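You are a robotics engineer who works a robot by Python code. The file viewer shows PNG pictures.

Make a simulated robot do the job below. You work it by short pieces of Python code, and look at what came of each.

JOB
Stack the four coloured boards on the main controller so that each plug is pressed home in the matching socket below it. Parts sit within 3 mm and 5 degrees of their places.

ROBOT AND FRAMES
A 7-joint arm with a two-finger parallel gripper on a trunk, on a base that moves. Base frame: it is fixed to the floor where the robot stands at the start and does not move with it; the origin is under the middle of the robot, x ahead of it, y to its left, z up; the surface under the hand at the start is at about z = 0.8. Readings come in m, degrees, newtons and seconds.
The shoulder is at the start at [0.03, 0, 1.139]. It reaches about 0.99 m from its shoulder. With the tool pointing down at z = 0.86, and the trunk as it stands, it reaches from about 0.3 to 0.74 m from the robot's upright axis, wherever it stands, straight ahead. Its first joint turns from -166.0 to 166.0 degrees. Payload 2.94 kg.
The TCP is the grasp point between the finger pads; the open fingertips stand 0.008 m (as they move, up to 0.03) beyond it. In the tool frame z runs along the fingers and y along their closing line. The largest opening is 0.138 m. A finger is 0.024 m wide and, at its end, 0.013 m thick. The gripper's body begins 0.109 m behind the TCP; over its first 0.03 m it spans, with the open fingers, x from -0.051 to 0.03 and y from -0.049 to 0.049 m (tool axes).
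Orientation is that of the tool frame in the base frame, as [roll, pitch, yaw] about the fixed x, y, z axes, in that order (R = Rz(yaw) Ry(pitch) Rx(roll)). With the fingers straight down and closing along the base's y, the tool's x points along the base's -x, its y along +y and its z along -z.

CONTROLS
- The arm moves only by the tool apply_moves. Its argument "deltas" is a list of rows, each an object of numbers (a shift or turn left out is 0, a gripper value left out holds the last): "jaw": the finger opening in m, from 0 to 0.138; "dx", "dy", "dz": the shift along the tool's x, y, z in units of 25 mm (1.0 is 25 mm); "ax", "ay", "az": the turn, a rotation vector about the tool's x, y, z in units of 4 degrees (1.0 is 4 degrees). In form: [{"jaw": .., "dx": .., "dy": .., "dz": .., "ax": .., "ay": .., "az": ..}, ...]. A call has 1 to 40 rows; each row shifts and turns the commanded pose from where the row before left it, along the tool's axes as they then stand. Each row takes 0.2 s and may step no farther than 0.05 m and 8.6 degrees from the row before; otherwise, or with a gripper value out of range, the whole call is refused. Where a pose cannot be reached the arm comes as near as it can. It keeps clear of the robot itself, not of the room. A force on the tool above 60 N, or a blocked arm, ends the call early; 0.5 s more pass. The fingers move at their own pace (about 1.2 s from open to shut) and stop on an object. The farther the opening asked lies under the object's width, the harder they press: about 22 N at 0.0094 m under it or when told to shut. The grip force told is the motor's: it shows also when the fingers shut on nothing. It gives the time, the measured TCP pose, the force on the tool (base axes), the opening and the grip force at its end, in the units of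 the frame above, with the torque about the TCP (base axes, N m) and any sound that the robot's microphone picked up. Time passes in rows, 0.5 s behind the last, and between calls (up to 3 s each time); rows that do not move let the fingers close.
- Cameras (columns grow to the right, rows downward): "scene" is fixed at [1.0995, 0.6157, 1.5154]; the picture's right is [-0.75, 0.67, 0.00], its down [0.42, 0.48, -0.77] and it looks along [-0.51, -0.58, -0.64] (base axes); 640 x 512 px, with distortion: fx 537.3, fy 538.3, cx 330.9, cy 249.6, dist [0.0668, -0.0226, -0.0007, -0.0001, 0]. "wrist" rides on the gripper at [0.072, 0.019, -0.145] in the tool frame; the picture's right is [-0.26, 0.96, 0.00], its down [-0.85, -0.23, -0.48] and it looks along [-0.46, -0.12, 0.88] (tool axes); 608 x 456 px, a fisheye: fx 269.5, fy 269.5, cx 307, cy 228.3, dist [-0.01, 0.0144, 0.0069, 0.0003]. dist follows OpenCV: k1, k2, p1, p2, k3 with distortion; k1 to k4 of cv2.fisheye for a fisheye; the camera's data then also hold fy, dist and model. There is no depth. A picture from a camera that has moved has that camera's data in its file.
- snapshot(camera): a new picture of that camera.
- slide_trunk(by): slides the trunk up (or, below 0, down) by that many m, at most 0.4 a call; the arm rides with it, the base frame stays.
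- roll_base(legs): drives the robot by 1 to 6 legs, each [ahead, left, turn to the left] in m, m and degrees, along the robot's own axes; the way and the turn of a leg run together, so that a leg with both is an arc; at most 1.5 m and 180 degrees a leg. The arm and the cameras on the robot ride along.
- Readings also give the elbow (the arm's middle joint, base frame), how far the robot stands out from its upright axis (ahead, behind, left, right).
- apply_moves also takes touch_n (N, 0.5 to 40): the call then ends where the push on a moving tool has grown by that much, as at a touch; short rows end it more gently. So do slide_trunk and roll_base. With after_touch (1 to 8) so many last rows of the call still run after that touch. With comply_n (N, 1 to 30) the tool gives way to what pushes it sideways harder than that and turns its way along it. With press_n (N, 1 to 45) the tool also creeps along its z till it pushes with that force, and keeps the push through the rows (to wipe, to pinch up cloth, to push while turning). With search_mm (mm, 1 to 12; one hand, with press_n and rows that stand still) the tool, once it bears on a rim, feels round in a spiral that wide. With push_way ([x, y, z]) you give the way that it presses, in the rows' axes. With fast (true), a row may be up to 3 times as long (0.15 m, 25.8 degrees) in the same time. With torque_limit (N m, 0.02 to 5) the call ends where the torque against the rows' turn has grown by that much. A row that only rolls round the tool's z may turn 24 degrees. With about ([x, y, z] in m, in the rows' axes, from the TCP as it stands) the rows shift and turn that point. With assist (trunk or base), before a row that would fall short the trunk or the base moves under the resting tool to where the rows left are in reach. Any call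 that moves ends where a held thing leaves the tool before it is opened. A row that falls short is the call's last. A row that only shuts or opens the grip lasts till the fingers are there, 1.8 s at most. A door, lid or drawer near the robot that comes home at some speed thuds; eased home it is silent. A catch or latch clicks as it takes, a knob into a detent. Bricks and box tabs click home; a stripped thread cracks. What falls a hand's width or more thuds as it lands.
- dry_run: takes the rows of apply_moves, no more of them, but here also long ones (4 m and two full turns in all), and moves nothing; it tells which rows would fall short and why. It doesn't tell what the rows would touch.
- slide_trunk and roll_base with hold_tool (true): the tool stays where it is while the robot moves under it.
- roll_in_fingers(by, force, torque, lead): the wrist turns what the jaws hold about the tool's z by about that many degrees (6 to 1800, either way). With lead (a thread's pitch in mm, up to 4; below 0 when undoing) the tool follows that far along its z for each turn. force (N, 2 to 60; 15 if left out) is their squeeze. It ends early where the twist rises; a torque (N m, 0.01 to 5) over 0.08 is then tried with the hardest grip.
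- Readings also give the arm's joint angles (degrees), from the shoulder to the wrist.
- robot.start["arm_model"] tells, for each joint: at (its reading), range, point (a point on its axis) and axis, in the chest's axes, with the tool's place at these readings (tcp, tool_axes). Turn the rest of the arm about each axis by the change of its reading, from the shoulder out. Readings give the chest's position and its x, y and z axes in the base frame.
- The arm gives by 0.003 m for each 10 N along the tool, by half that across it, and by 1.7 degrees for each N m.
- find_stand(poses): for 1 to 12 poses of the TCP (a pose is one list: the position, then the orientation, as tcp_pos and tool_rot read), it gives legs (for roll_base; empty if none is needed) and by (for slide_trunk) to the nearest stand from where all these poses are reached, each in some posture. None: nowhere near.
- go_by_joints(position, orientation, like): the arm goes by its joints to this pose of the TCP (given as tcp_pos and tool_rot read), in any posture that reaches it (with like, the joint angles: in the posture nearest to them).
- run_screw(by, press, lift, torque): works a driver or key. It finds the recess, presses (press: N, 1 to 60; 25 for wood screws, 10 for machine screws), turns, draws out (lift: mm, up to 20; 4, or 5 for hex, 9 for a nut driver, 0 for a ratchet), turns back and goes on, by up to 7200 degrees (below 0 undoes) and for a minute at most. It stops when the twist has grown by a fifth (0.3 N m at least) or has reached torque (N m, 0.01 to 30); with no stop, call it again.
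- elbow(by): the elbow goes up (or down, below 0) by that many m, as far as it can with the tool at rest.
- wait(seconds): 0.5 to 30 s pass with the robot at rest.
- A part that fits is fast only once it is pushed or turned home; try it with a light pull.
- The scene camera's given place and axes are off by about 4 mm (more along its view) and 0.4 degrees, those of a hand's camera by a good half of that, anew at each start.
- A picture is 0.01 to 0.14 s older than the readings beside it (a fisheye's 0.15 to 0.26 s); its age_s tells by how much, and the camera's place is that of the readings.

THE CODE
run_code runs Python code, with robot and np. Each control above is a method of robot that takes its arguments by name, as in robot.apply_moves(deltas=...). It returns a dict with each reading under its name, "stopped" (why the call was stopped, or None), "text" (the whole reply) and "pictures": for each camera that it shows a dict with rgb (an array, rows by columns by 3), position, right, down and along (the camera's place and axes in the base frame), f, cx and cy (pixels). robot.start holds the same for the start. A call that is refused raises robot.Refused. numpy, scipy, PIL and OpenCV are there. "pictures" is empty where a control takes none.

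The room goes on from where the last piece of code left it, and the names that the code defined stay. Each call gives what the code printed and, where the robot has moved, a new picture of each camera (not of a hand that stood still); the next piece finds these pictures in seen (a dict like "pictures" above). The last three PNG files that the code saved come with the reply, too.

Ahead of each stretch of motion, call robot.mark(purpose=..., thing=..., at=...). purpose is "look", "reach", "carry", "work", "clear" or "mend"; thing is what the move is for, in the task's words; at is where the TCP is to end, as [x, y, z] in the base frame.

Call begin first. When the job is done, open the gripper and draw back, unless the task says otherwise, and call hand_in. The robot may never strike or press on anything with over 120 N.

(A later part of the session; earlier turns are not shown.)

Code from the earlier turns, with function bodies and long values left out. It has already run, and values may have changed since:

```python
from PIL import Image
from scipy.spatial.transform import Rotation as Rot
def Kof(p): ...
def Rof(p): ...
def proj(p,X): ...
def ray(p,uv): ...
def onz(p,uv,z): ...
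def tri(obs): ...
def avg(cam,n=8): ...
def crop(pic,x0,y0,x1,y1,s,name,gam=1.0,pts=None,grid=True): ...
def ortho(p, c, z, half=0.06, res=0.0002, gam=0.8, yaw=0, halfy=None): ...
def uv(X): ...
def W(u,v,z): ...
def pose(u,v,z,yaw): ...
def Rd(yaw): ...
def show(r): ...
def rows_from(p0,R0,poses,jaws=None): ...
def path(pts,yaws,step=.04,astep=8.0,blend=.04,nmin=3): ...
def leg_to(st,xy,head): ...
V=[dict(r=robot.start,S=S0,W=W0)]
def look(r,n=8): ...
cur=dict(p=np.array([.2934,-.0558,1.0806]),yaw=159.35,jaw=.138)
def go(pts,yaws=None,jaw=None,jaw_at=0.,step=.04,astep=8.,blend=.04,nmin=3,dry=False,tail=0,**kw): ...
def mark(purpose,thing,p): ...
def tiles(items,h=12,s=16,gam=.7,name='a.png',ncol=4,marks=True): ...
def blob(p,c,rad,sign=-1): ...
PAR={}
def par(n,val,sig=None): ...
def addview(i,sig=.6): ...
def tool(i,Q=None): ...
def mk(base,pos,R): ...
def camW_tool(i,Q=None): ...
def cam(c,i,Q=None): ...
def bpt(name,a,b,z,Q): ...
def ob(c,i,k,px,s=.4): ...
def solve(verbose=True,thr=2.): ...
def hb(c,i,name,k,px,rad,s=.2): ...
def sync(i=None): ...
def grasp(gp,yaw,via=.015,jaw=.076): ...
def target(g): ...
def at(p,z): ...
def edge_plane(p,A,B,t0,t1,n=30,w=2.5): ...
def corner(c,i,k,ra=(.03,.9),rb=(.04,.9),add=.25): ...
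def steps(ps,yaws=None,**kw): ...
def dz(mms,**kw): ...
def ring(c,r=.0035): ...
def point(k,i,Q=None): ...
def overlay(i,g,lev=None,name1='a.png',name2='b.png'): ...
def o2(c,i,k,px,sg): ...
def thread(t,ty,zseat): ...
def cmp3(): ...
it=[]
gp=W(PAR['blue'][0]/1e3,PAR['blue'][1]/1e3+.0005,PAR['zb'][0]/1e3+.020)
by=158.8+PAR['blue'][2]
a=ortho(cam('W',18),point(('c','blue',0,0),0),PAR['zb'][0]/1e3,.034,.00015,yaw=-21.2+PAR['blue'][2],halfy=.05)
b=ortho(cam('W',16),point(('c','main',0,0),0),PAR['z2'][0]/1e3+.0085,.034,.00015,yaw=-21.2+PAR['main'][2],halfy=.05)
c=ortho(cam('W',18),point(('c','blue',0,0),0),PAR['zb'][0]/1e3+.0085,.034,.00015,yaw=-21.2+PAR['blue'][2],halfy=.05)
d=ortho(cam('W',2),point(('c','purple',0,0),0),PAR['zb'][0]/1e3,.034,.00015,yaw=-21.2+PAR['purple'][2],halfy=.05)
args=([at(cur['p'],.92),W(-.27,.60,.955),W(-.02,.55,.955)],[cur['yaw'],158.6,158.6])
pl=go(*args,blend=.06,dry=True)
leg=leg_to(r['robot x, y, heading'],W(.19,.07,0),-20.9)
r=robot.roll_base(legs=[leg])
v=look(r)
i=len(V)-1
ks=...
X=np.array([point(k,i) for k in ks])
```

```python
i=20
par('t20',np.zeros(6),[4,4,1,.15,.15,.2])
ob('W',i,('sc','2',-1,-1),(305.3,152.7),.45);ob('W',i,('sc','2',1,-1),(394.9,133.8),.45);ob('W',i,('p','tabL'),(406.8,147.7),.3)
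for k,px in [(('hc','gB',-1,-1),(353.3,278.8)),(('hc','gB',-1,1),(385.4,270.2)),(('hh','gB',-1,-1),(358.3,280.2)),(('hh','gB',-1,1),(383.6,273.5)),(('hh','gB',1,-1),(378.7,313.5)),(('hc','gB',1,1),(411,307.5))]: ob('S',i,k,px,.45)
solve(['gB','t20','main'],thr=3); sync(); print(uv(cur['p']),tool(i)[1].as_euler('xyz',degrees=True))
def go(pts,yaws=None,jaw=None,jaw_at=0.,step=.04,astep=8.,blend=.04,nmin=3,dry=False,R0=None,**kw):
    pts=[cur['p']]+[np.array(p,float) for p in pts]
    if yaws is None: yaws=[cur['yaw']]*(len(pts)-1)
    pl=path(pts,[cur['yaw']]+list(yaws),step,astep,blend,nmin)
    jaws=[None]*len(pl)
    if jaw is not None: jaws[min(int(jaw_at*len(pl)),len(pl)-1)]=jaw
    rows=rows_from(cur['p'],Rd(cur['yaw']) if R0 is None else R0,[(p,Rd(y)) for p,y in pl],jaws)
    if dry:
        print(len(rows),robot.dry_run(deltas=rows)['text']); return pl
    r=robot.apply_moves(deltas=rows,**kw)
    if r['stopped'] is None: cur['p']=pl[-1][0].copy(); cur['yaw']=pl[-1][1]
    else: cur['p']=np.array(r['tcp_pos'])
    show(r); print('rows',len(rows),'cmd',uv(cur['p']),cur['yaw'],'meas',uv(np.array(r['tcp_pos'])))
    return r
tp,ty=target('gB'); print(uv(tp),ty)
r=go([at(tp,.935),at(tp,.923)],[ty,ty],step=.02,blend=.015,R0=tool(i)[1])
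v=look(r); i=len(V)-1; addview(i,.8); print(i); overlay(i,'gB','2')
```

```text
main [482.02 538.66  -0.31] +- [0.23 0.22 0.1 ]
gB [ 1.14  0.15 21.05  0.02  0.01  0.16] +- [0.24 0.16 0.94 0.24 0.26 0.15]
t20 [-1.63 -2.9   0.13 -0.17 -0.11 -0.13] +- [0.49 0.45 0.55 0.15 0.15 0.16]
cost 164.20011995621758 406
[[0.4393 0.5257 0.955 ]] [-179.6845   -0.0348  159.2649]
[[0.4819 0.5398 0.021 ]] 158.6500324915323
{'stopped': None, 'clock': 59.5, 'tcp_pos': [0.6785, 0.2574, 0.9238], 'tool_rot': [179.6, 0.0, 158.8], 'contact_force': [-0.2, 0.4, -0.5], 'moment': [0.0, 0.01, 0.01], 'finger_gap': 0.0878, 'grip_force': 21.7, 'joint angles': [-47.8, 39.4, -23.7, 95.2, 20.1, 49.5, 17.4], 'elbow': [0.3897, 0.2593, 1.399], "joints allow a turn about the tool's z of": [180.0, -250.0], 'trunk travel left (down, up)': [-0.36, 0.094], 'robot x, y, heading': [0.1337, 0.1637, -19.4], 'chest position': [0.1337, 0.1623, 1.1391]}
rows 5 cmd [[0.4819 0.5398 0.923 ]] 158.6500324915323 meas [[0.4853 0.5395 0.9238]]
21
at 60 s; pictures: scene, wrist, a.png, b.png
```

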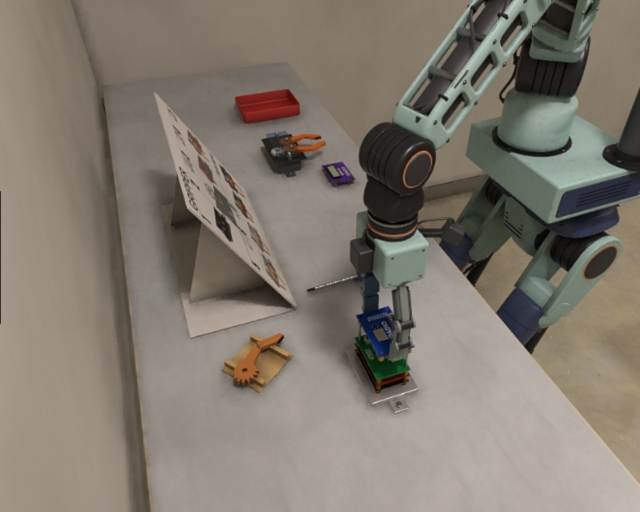

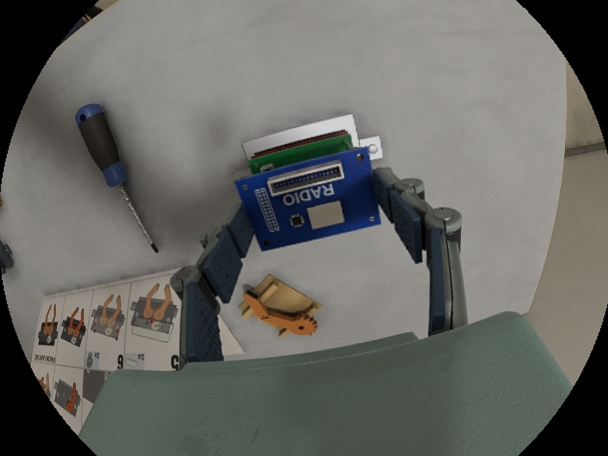

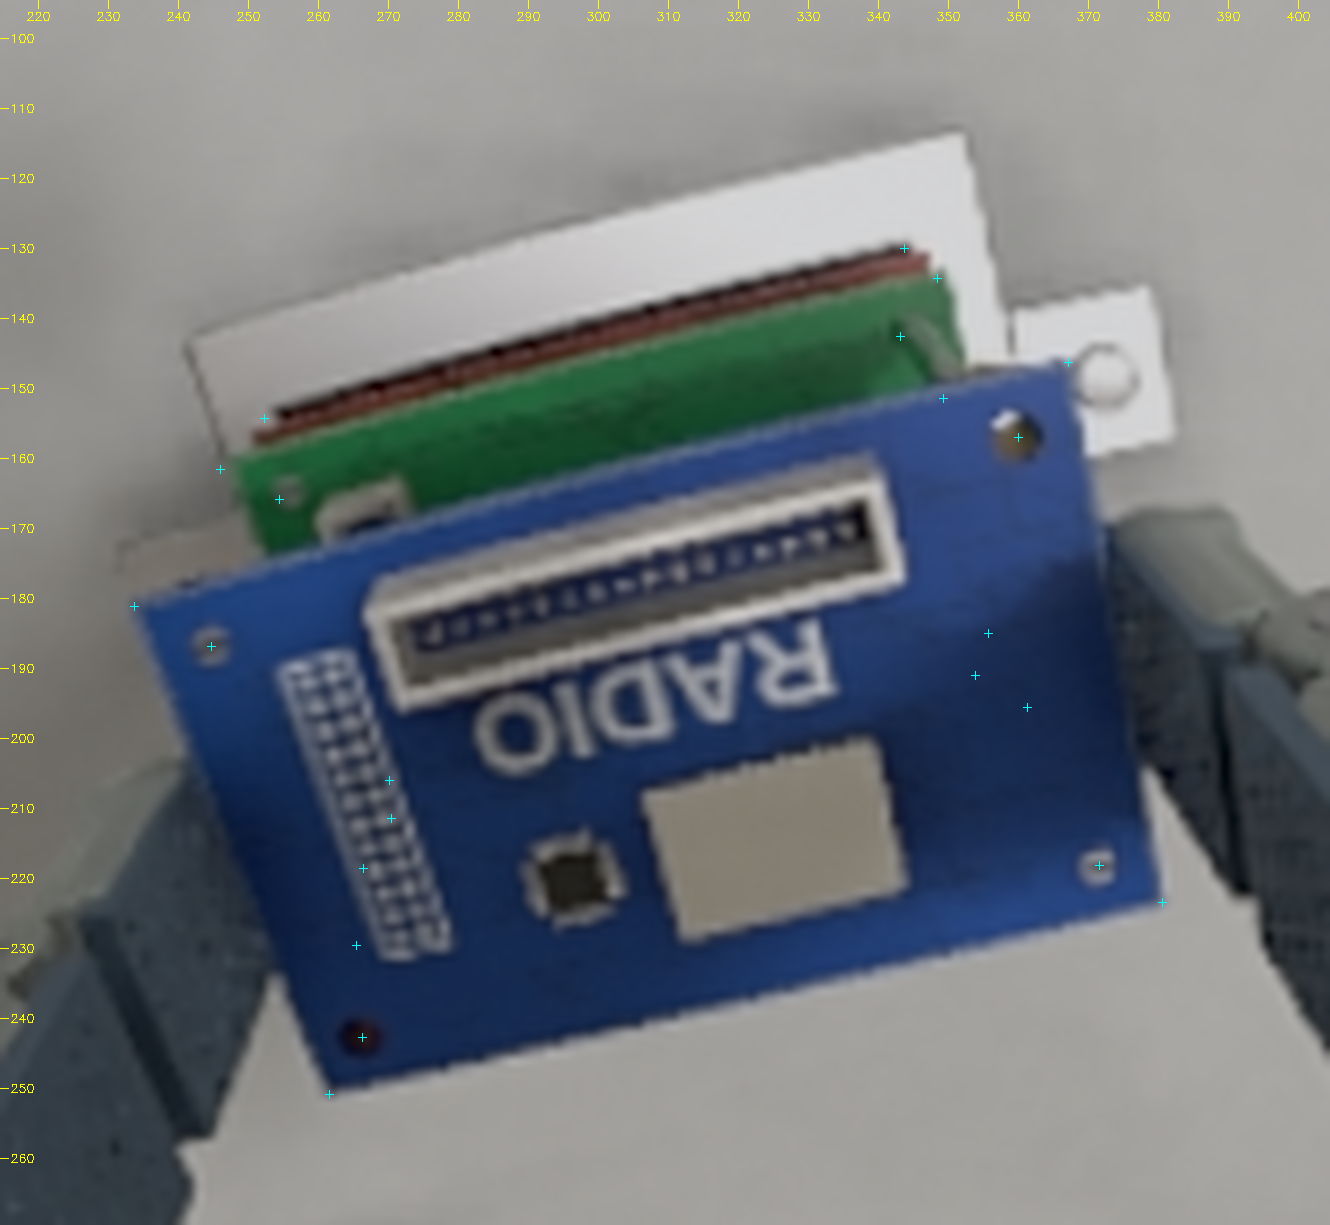

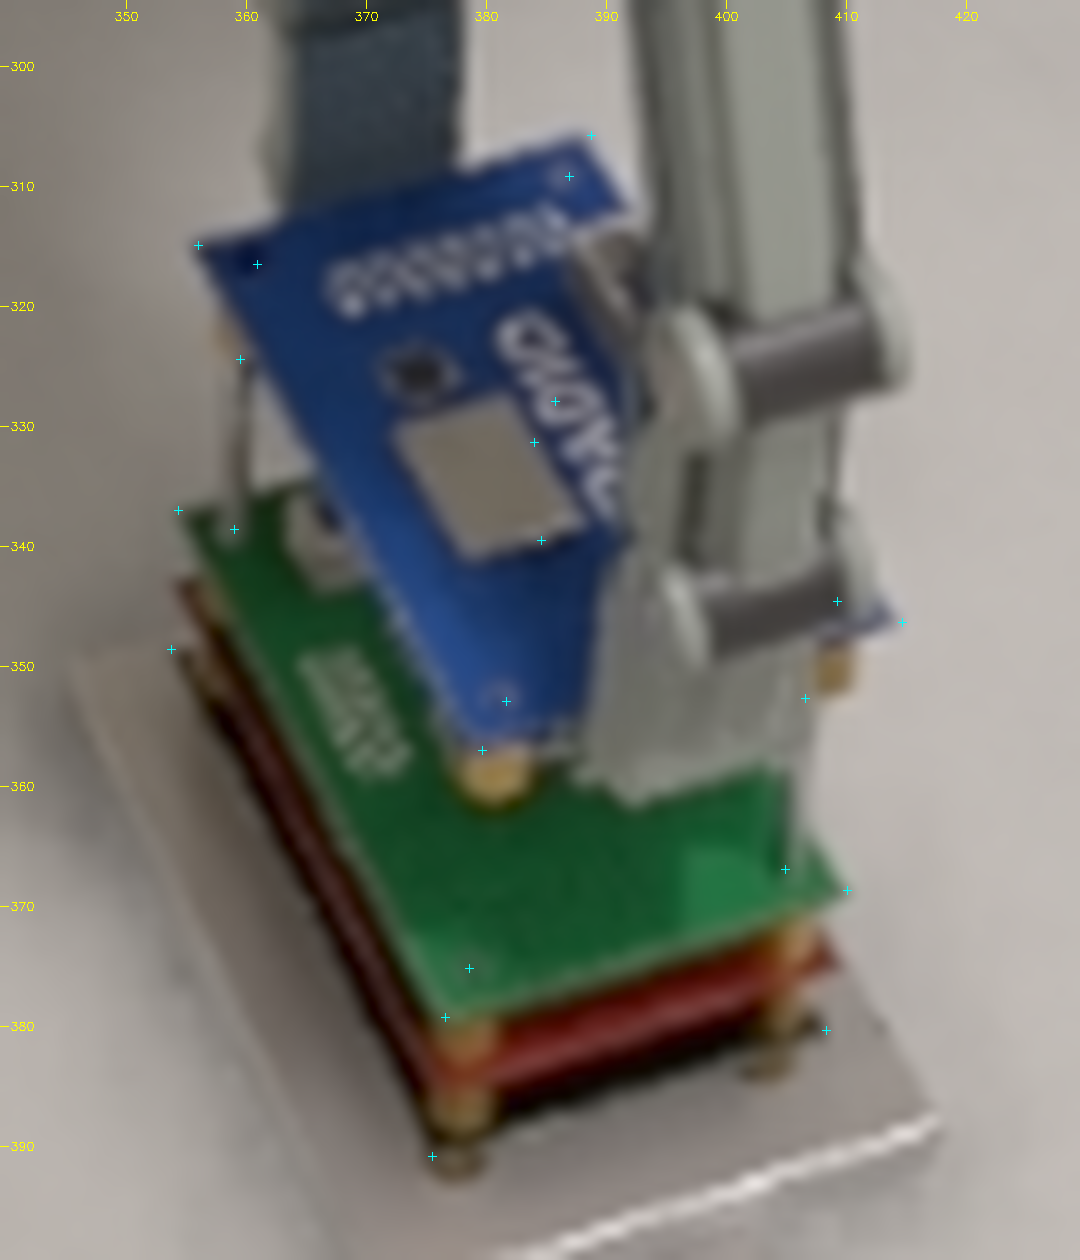

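```python
i=21;it=[];w=V[i]['W']
o2('W',i,('sc','2',-1,-1),(247.3,160.2),.45);o2('W',i,('sc','2',1,-1),(349.8,132.9),.45);o2('W',i,('sh','2',-1,-1),(255.7,164.8),.35);o2('W',i,('p','tabL'),(372.4,148.3),.3)
for k,px in [(('hc','gB',-1,-1),(355.3,314.6)),(('hc','gB',-1,1),(388.1,305.4)),(('hh','gB',-1,-1),(360.3,316.1)),(('hh','gB',-1,1),(386.3,308.9)),(('hh','gB',1,-1),(381.1,352.5)),(('hc','gB',1,1),(414.2,345.9))]: o2('S',i,k,px,.4)
tiles(it,h=9,s=20,ncol=5)
solve(['gB','t21','main'],thr=3); sync(); print(uv(cur['p']),tool(i)[1].as_euler('xyz',degrees=True)); tp,ty=target('gB'); print(uv(tp),ty)
```

```text
main [482.07 538.64  -0.31] +- [0.22 0.21 0.1 ]
gB [ 1.14  0.14 21.05  0.    0.01  0.13] +- [0.22 0.16 0.92 0.22 0.25 0.14]
t21 [ 0.07 -1.32 -0.1  -0.03 -0.    0.  ] +- [0.33 0.33 0.46 0.08 0.08 0.07]
cost 168.9380600833734 426
[[0.4841 0.54   0.9237]] [179.6311   0.0134 158.801 ]
[[0.4819 0.5398 0.0211]] 158.62584327767132
at 60 s; pictures: a.png
```

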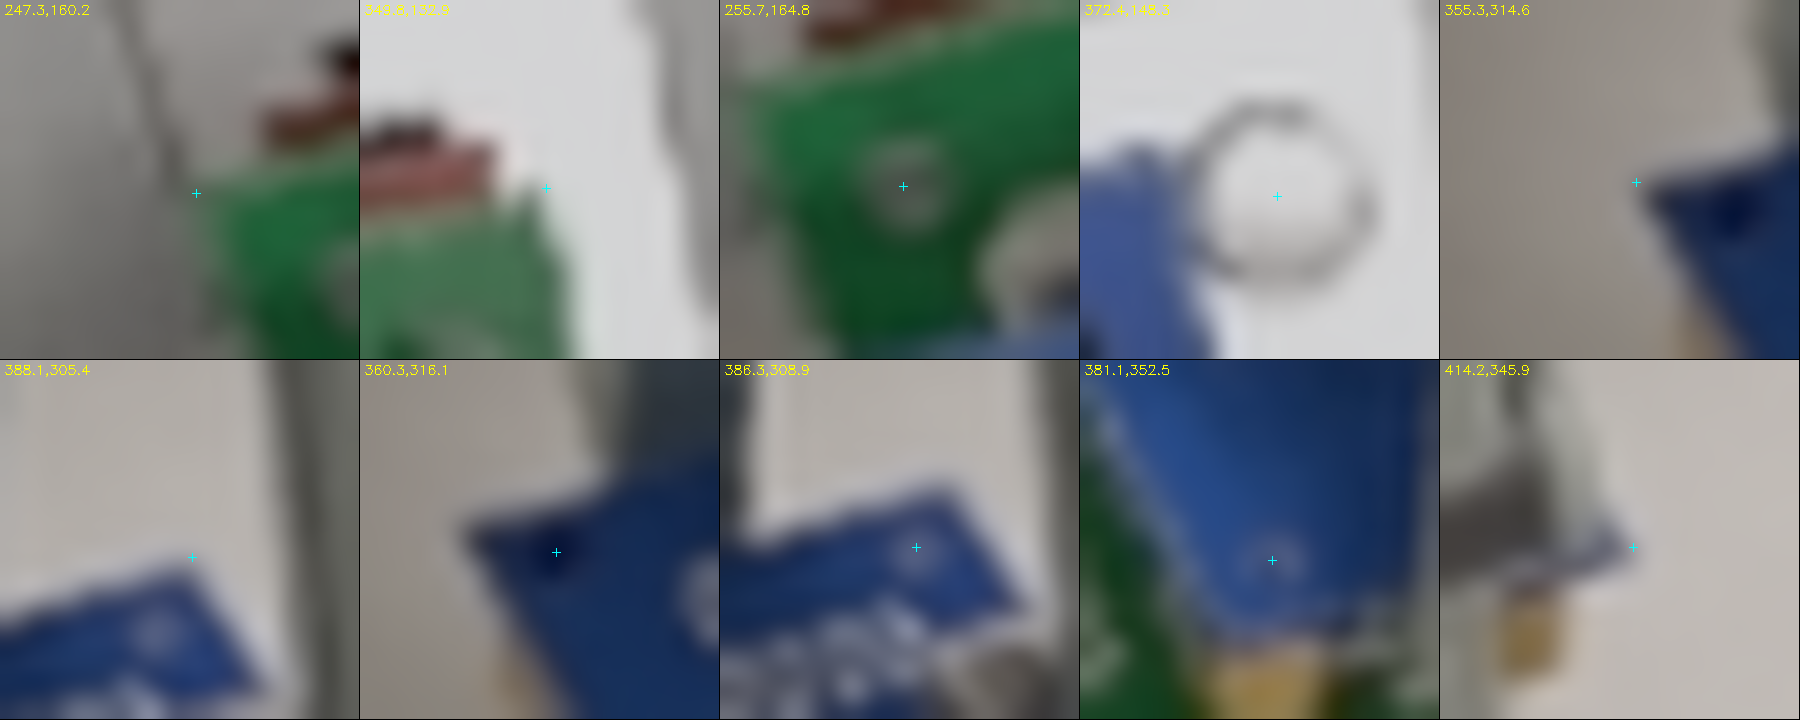

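```python
def steps(ps,yaws=None,R0=None,**kw):
    if yaws is None: yaws=[cur['yaw']]*len(ps)
    rows=rows_from(cur['p'],Rd(cur['yaw']) if R0 is None else R0,[(p,Rd(y)) for p,y in zip(ps,yaws)])
    r=robot.apply_moves(deltas=rows,**kw); show(r)
    cur['yaw']=yaws[-1]; cur['p']=np.array(ps[-1],float)
    if r['stopped'] is not None: cur['p'][2]=r['tcp_pos'][2]
    print('cmd',uv(cur['p']),'meas',uv(np.array(r['tcp_pos']))); return r
def thread(t,ty,zseat,gz,R0=None):
    z0=cur['p'][2]; zt=.8825+.014+gz   # TCP height at which the spacers meet the rod tips
    zs=[z0-(z0-zt)*f for f in(.3,.65,1.)]+[zt-d for d in(.002,.004,.0065,.009)]
    r=steps([at(t,z) for z in zs],[ty]*len(zs),R0=R0,touch_n=4)
    if r['stopped'] or abs(r['contact_force'][2])>3: return r
    F=np.array(r['contact_force']);F[2]=0
    if np.linalg.norm(F)>1.5: t=t+F*.0002
    z1=zs[-1];za=zseat+.009; n=max(1,int(np.ceil((z1-za)/.005)))
    zs=(list(np.linspace(z1,za,n+1)[1:]) if za<z1-.001 else [])+[zseat+d for d in(.006,.004,.002,0,-.002,-.004,-.005)]
    return steps([at(t,z) for z in zs],touch_n=9)
R0=Rot.from_euler('xyz',[179.72,0,cur['yaw']],degrees=True)
r=thread(W(.482,.5398,0),ty,.8826,.021,R0)
v=look(r); i=len(V)-1; addview(i,.8); print(i); overlay(i,'gB','2')
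```

```text
{'stopped': None, 'clock': 61.3, 'tcp_pos': [0.6782, 0.2554, 0.9082], 'tool_rot': [-179.9, -0.3, 158.8], 'contact_force': [-0.8, -0.7, 0.5], 'moment': [0.02, 0.01, -0.02], 'finger_gap': 0.0878, 'grip_force': 21.7, 'joint angles': [-47.5, 40.9, -23.2, 95.4, 20.3, 48.2, 17.2], 'elbow': [0.3989, 0.2622, 1.3902], "joints allow a turn about the tool's z of": [180.0, -250.0], 'trunk travel left (down, up)': [-0.36, 0.094], 'robot x, y, heading': [0.1337, 0.1637, -19.4], 'chest position': [0.1337, 0.1623, 1.1391]}
cmd [[0.482  0.5398 0.9085]] meas [[0.4834 0.5399 0.9082]]
{'stopped': "stopped in row 11: the force on the tool changed by as much as was asked; the commanded pose now lies on the row's line, as far along as the tool got", 'clock': 64.1, 'tcp_pos': [0.6779, 0.2539, 0.8822], 'tool_rot': [-180.0, -0.2, 158.8], 'contact_force': [0.7, -0.2, 0.0], 'moment': [0.0, -0.01, -0.01], 'finger_gap': 0.0878, 'grip_force': 22.2, 'joint angles': [-46.5, 43.3, -21.9, 95.8, 21.3, 45.3, 16.5], 'elbow': [0.4101, 0.2618, 1.3787], "joints allow a turn about the tool's z of": [180.0, -250.0], 'trunk travel left (down, up)': [-0.36, 0.094], 'robot x, y, heading': [0.1337, 0.1637, -19.4], 'chest position': [0.1336, 0.1623, 1.139], 'heard': 'snap', 'stopped in row 11': "the force on the tool changed by as much as was asked; the commanded pose now lies on the row's line, as far along as the tool got"}
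cmd [[0.482  0.5398 0.8822]] meas [[0.4819 0.5402 0.8822]]
22
at 64 s; pictures: scene, wrist, a.png, b.png
```

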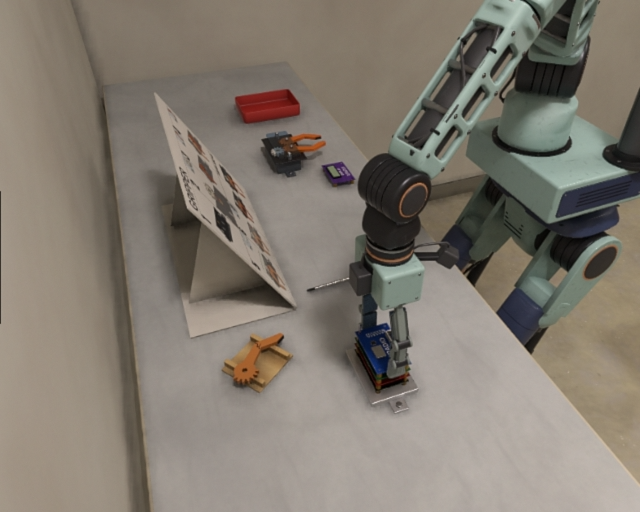

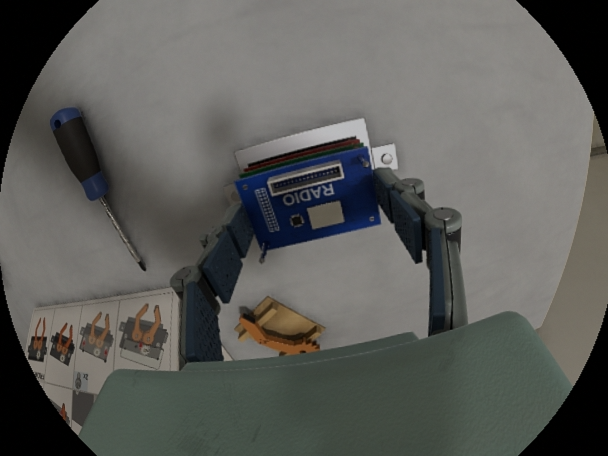

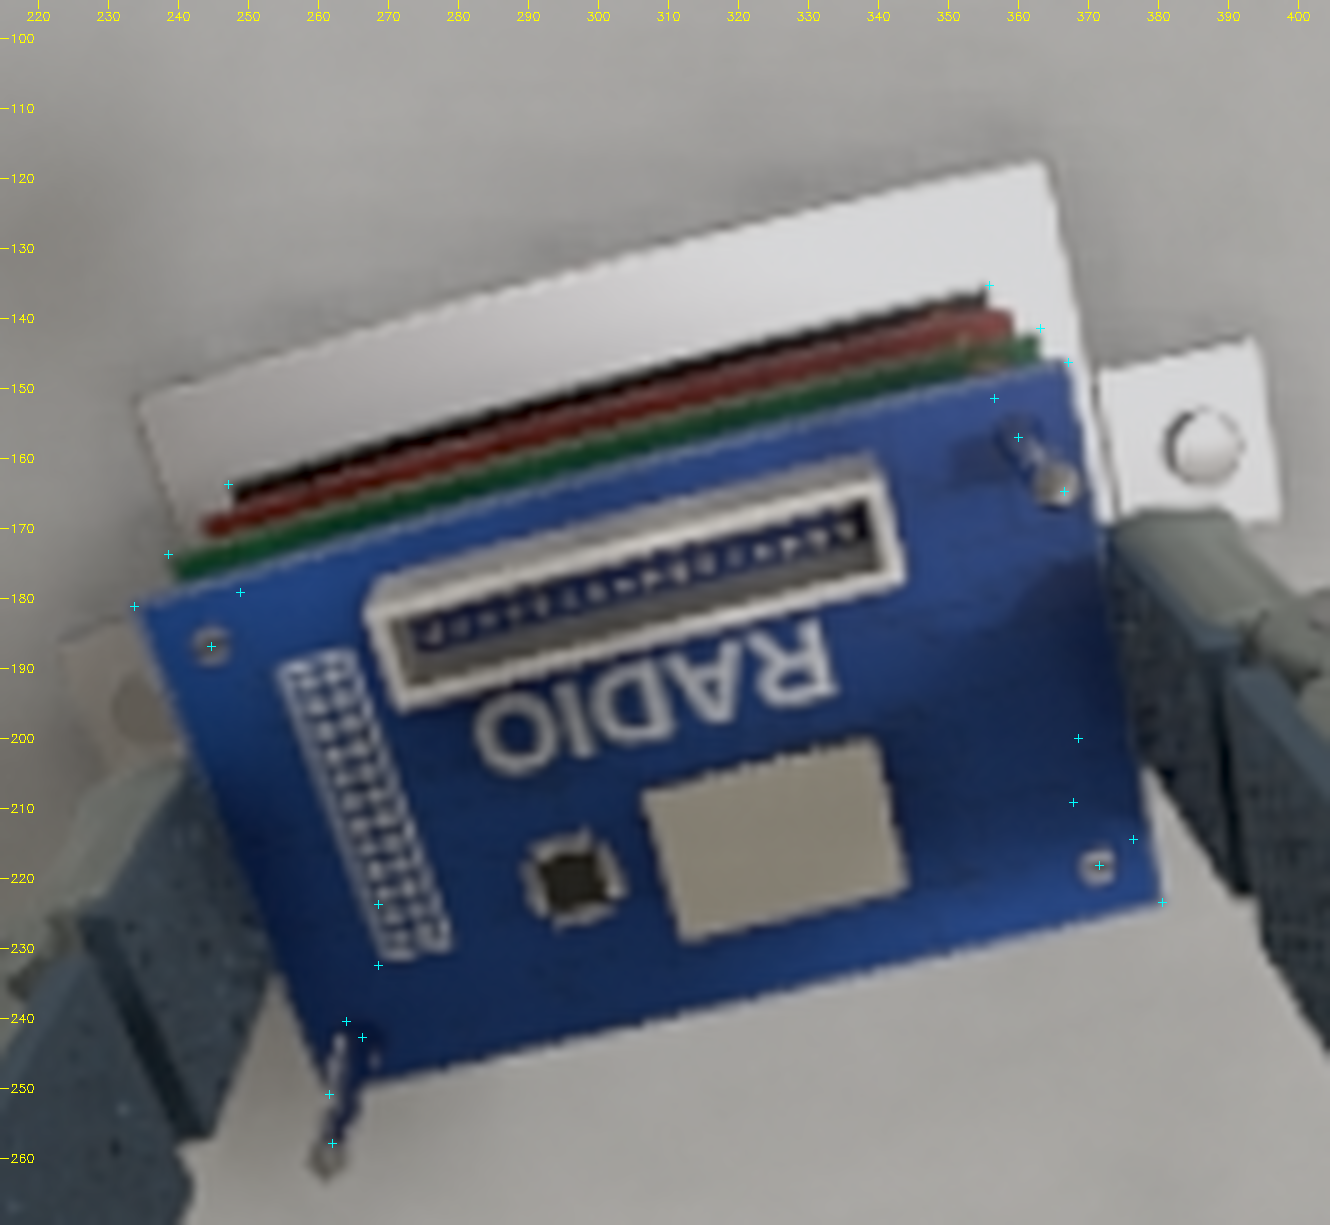

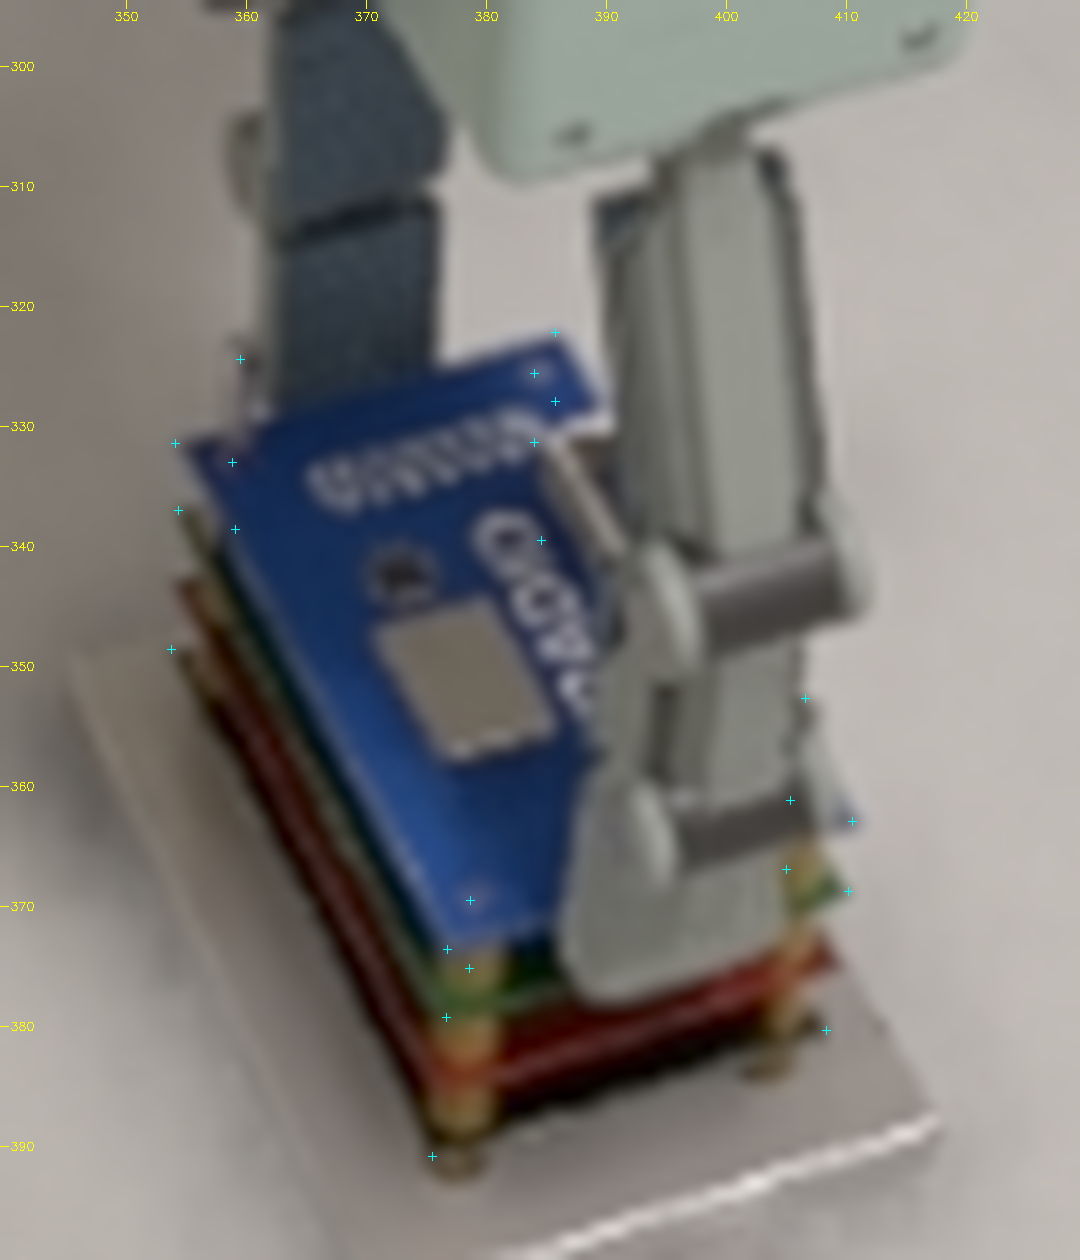

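```python
mark('work','blue board',at(cur['p'],.8824))
r=dz([3,2.5]); look(r,4); addview(len(V)-1)
r=dz([-4,-3.2]); look(r,4); addview(len(V)-1)
cmp3()
print(PAR['purple'])
```

```text
{'stopped': None, 'clock': 64.6, 'tcp_pos': [0.6779, 0.2539, 0.8821], 'tool_rot': [-180.0, -0.2, 158.8], 'contact_force': [-1.4, -0.5, 12.6], 'mean force': None, 'moment': [-0.04, 0.06, 0.0], 'finger_gap': 0.0878, 'heard': None}
{'stopped': None, 'clock': 65.3, 'tcp_pos': [0.6778, 0.254, 0.8821], 'tool_rot': [-179.9, -0.1, 158.8], 'contact_force': [2.4, -1.5, -4.0], 'mean force': None, 'moment': [0.01, -0.15, -0.02], 'finger_gap': 0.0878, 'heard': None}
[-94.6527 389.1678  -0.2564]
at 65 s; pictures: scene, wrist, a.png, b.png
```

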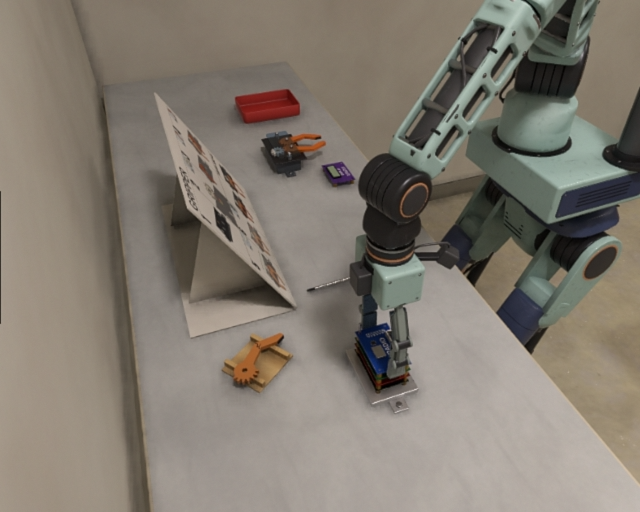

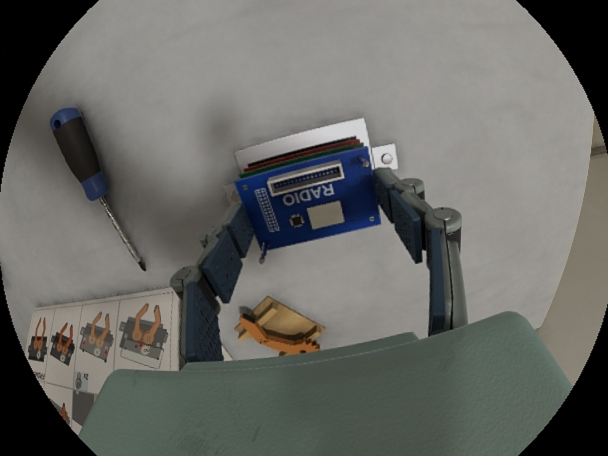

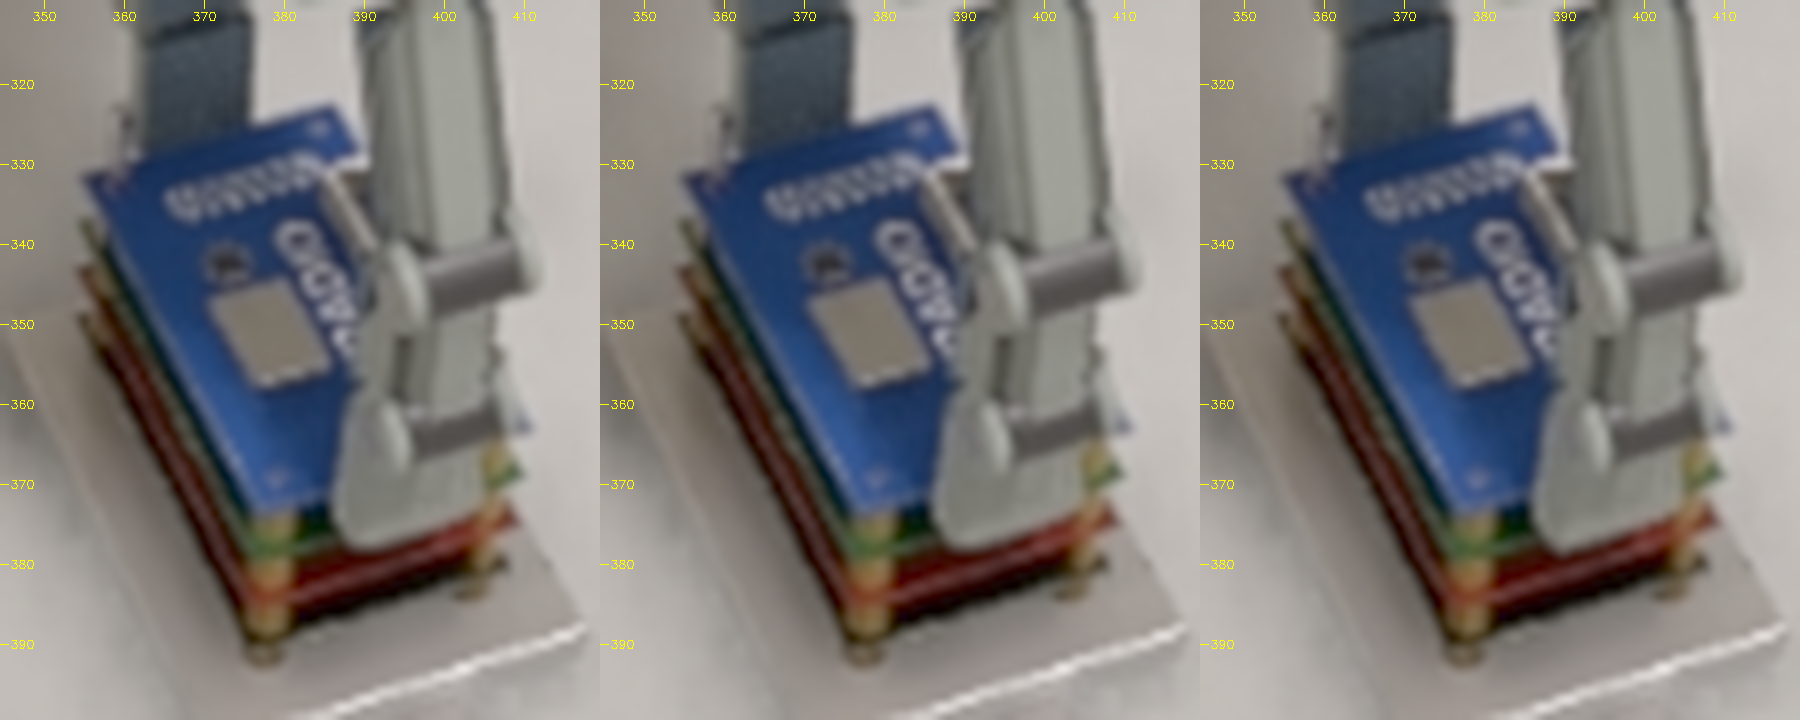

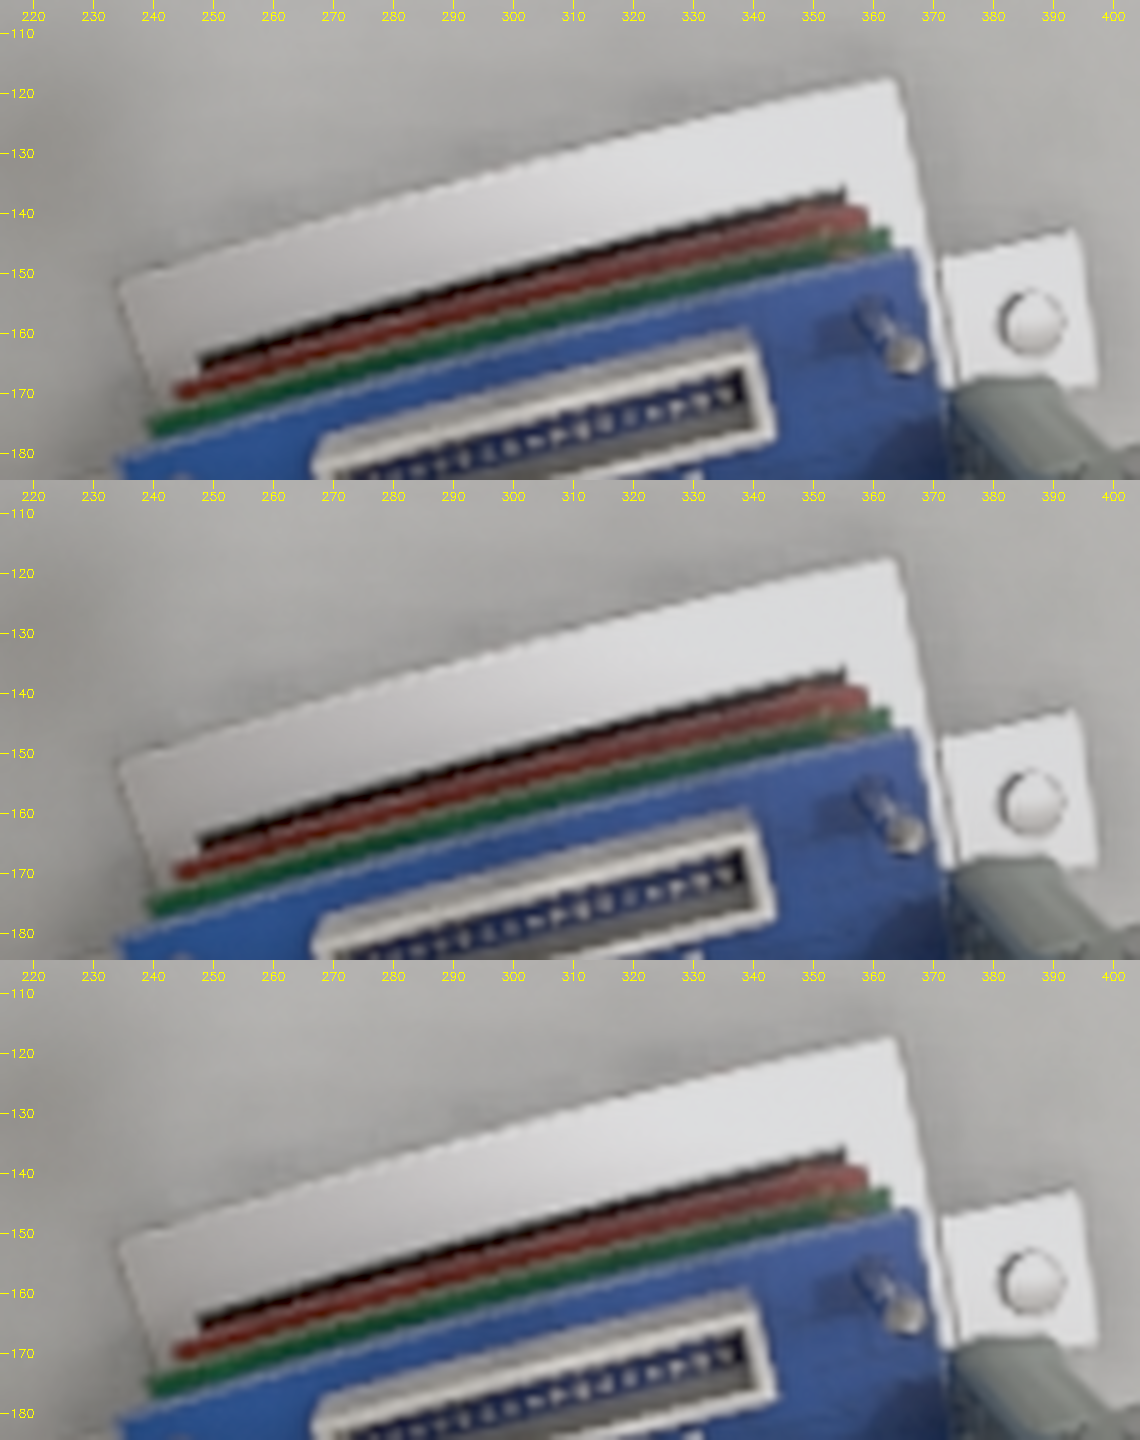

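```python
crop(V[0]['W'],210,170,380,280,7,'a.png',.7)
crop(V[17]['W'],120,0,330,200,6,'b.png',.7)
crop(V[0]['S'],250,120,365,195,10,'c.png',.7)
for name,o in {'tip':[(cam('W',0),(277,189.5)),(cam('W',17),(175,43))],'elbow':[(cam('W',0),(287.5,214)),(cam('W',17),(202,71))],'platecorner':[(cam('W',0),(302,228)),(cam('W',17),(233,84))]}.items():
    X,e=tri(o);print(name,uv(X),e)
```

```text
tip [[-0.1943  0.3842  0.835 ]] [array([ 0.74, -0.29]), array([-0.89,  0.82])]
elbow [[-0.1757  0.4253  0.8332]] [array([ 0.36, -0.14]), array([-0.46,  0.42])]
platecorner [[-0.1501  0.4502  0.8298]] [array([ 0.28, -0.1 ]), array([-0.38,  0.33])]
at 65 s; pictures: a.png, b.png, c.png
```

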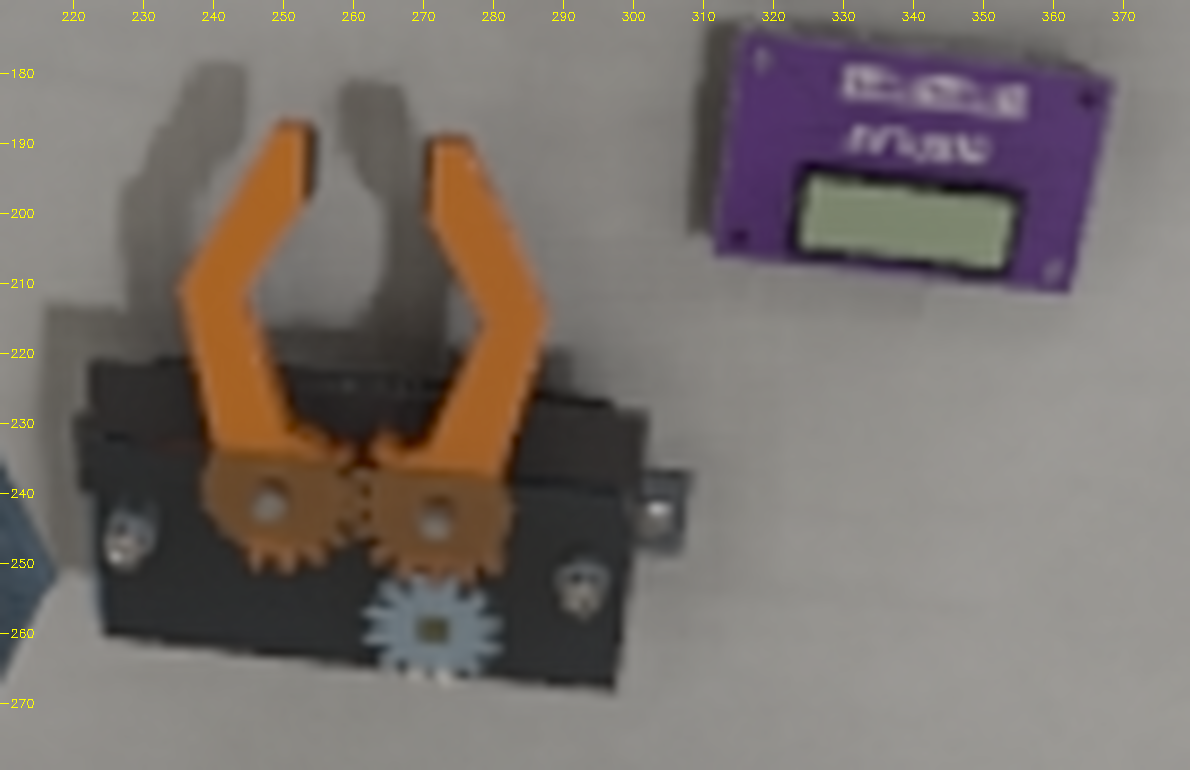

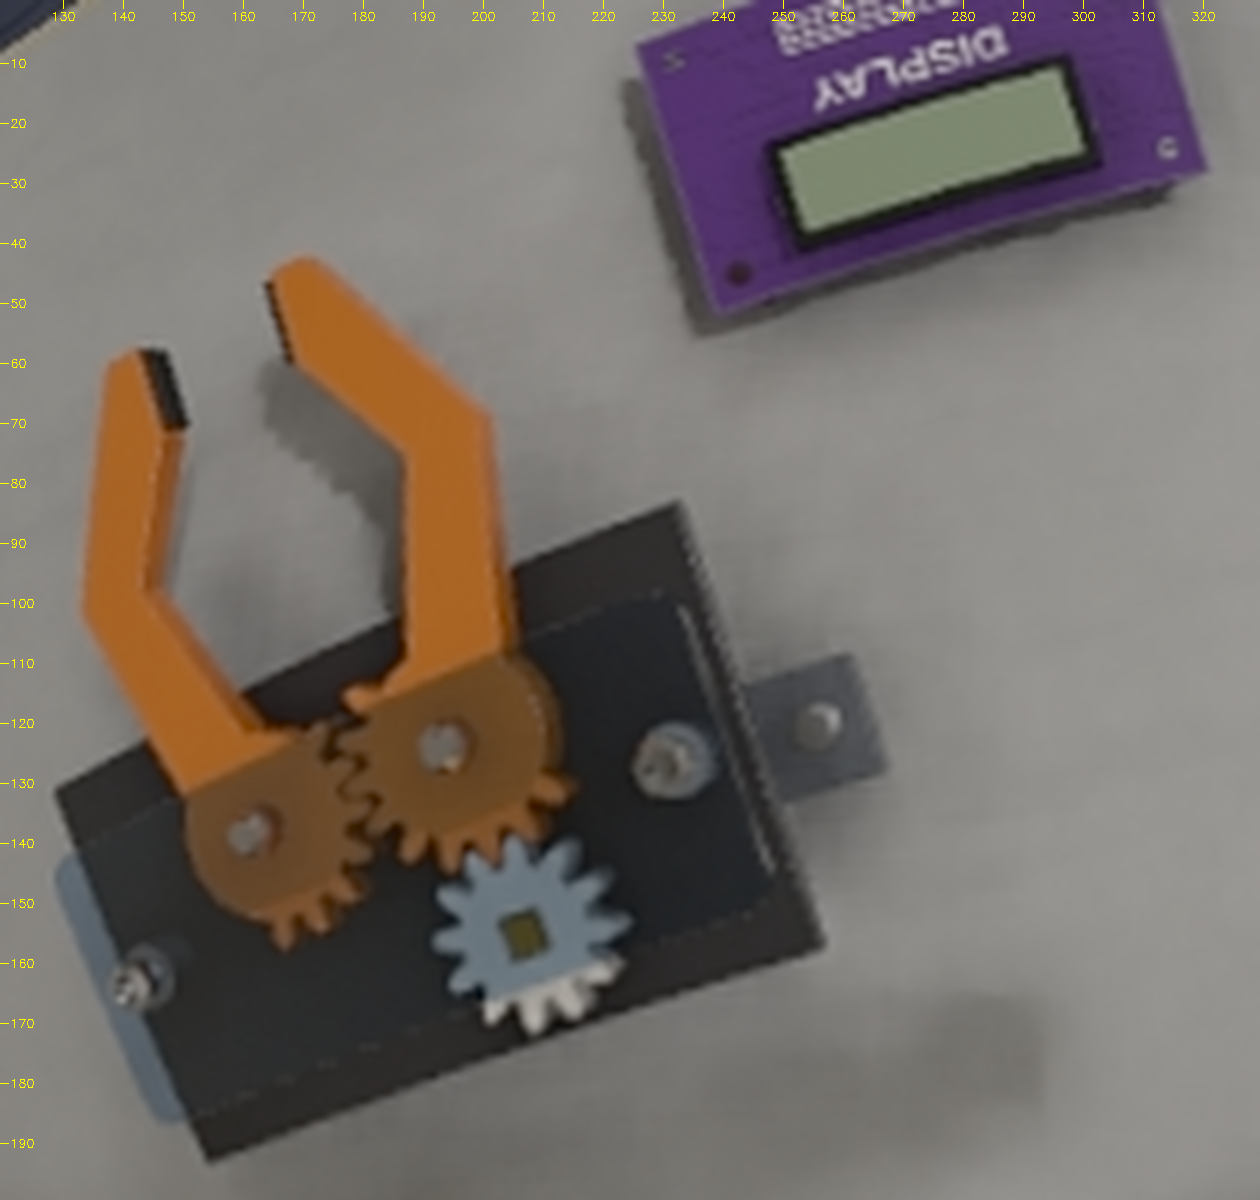

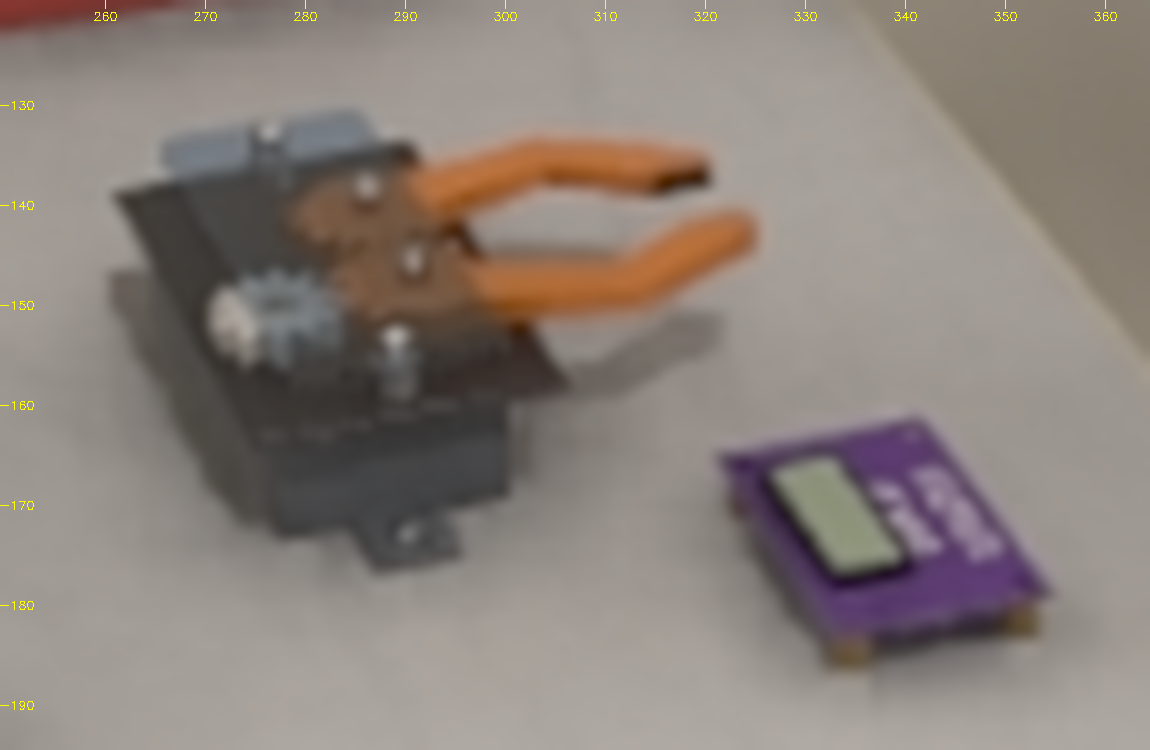

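```python
cur['p']=W(.4819,.5399,.8838); cur['yaw']=158.75
gp=W(-.0947,.3892-.010,.8327); py=158.8+PAR['purple'][2]
args=([at(cur['p'],.945),at(gp,.915),at(gp,.856)],[cur['yaw'],py,py])
pl=go(*args,blend=.03,step=.045,dry=True); print(uv(np.array([p for p,_ in pl])))
assert robot.dry_run(deltas=rows_from(cur['p'],Rd(cur['yaw']),[(p,Rd(y)) for p,y in pl]+[(gp,Rd(py))]))['text'].startswith('every')
mark('clear','blue board',at(cur['p'],.93))
r=robot.apply_moves(deltas=[dict(jaw=.106)]); print(r['finger_gap'],r['contact_force'],r.get('heard'),uv(np.array(r['tcp_pos'])))
assert r['finger_gap']>.1
mark('reach','purple board',gp)
r=go(*args,blend=.03,step=.045)
v=look(r); i=len(V)-1; addview(i,.8); print(i)
it=[]
for k in ((1,-1),(-1,1),(-1,-1),(1,1)):
    px=proj(cam('W',i),point(('h','purple')+k,i))[0]; b=blob(v['W'],px,5,-1 if k[0]*k[1]<0 else 1); print(k,px,b); it.append((v['W'],b))
tiles(it,h=9,s=20,name='b.png')
crop(v['W'],200,120,420,280,6,'a.png',.7)
crop(v['S'],335,310,430,410,10,'c.png',.7)
```

```text
18 every row is in reach
[[ 0.4819  0.5399  0.8981]
 [ 0.4794  0.5392  0.9298]
 [ 0.4418  0.5287  0.9429]
 [ 0.3989  0.5168  0.9407]
 [ 0.356   0.5048  0.9385]
 [ 0.3132  0.4929  0.9362]
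 [ 0.2703  0.4809  0.934 ]
 [ 0.2274  0.469   0.9318]
 [ 0.1846  0.457   0.9295]
 [ 0.1417  0.4451  0.9273]
 [ 0.0988  0.4331  0.9251]
 [ 0.0559  0.4212  0.9228]
 [ 0.0131  0.4092  0.9206]
 [-0.0298  0.3973  0.9184]
 [-0.0726  0.3854  0.9156]
 [-0.0946  0.3792  0.8887]
 [-0.0947  0.3792  0.8649]
 [-0.0947  0.3792  0.856 ]]
0.1063 [-0.1, -1.2, 1.0] None [[0.4819 0.5401 0.8822]]
{'stopped': None, 'clock': 70.6, 'tcp_pos': [0.3173, -0.2235, 0.8569], 'tool_rot': [-179.8, -0.1, 158.5], 'contact_force': [0.1, 0.8, 0.7], 'moment': [-0.01, 0.0, -0.03], 'finger_gap': 0.1063, 'grip_force': 0.2, 'joint angles': [26.4, 34.5, -25.4, 121.5, 28.9, 29.8, -71.2], 'elbow': [0.3105, -0.0224, 1.4176], "joints allow a turn about the tool's z of": [280.0, -180.0], 'trunk travel left (down, up)': [-0.359, 0.094], 'robot x, y, heading': [0.1337, 0.1637, -19.4], 'chest position': [0.1331, 0.1631, 1.1384]}
rows 18 cmd [[-0.0947  0.3792  0.856 ]] 158.5435643701144 meas [[-0.0936  0.3766  0.8569]]
25
(1, -1) [356.6328 167.6131] [357.7115 167.9784]
(-1, 1) [274.665  241.9827] [275.335  241.5749]
(-1, -1) [256.3105 193.2429] [257.0616 192.592 ]
(1, 1) [367.0677 220.3785] [367.7837 219.8642]
at 71 s; pictures: scene, wrist, b.png, a.png, c.png
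```

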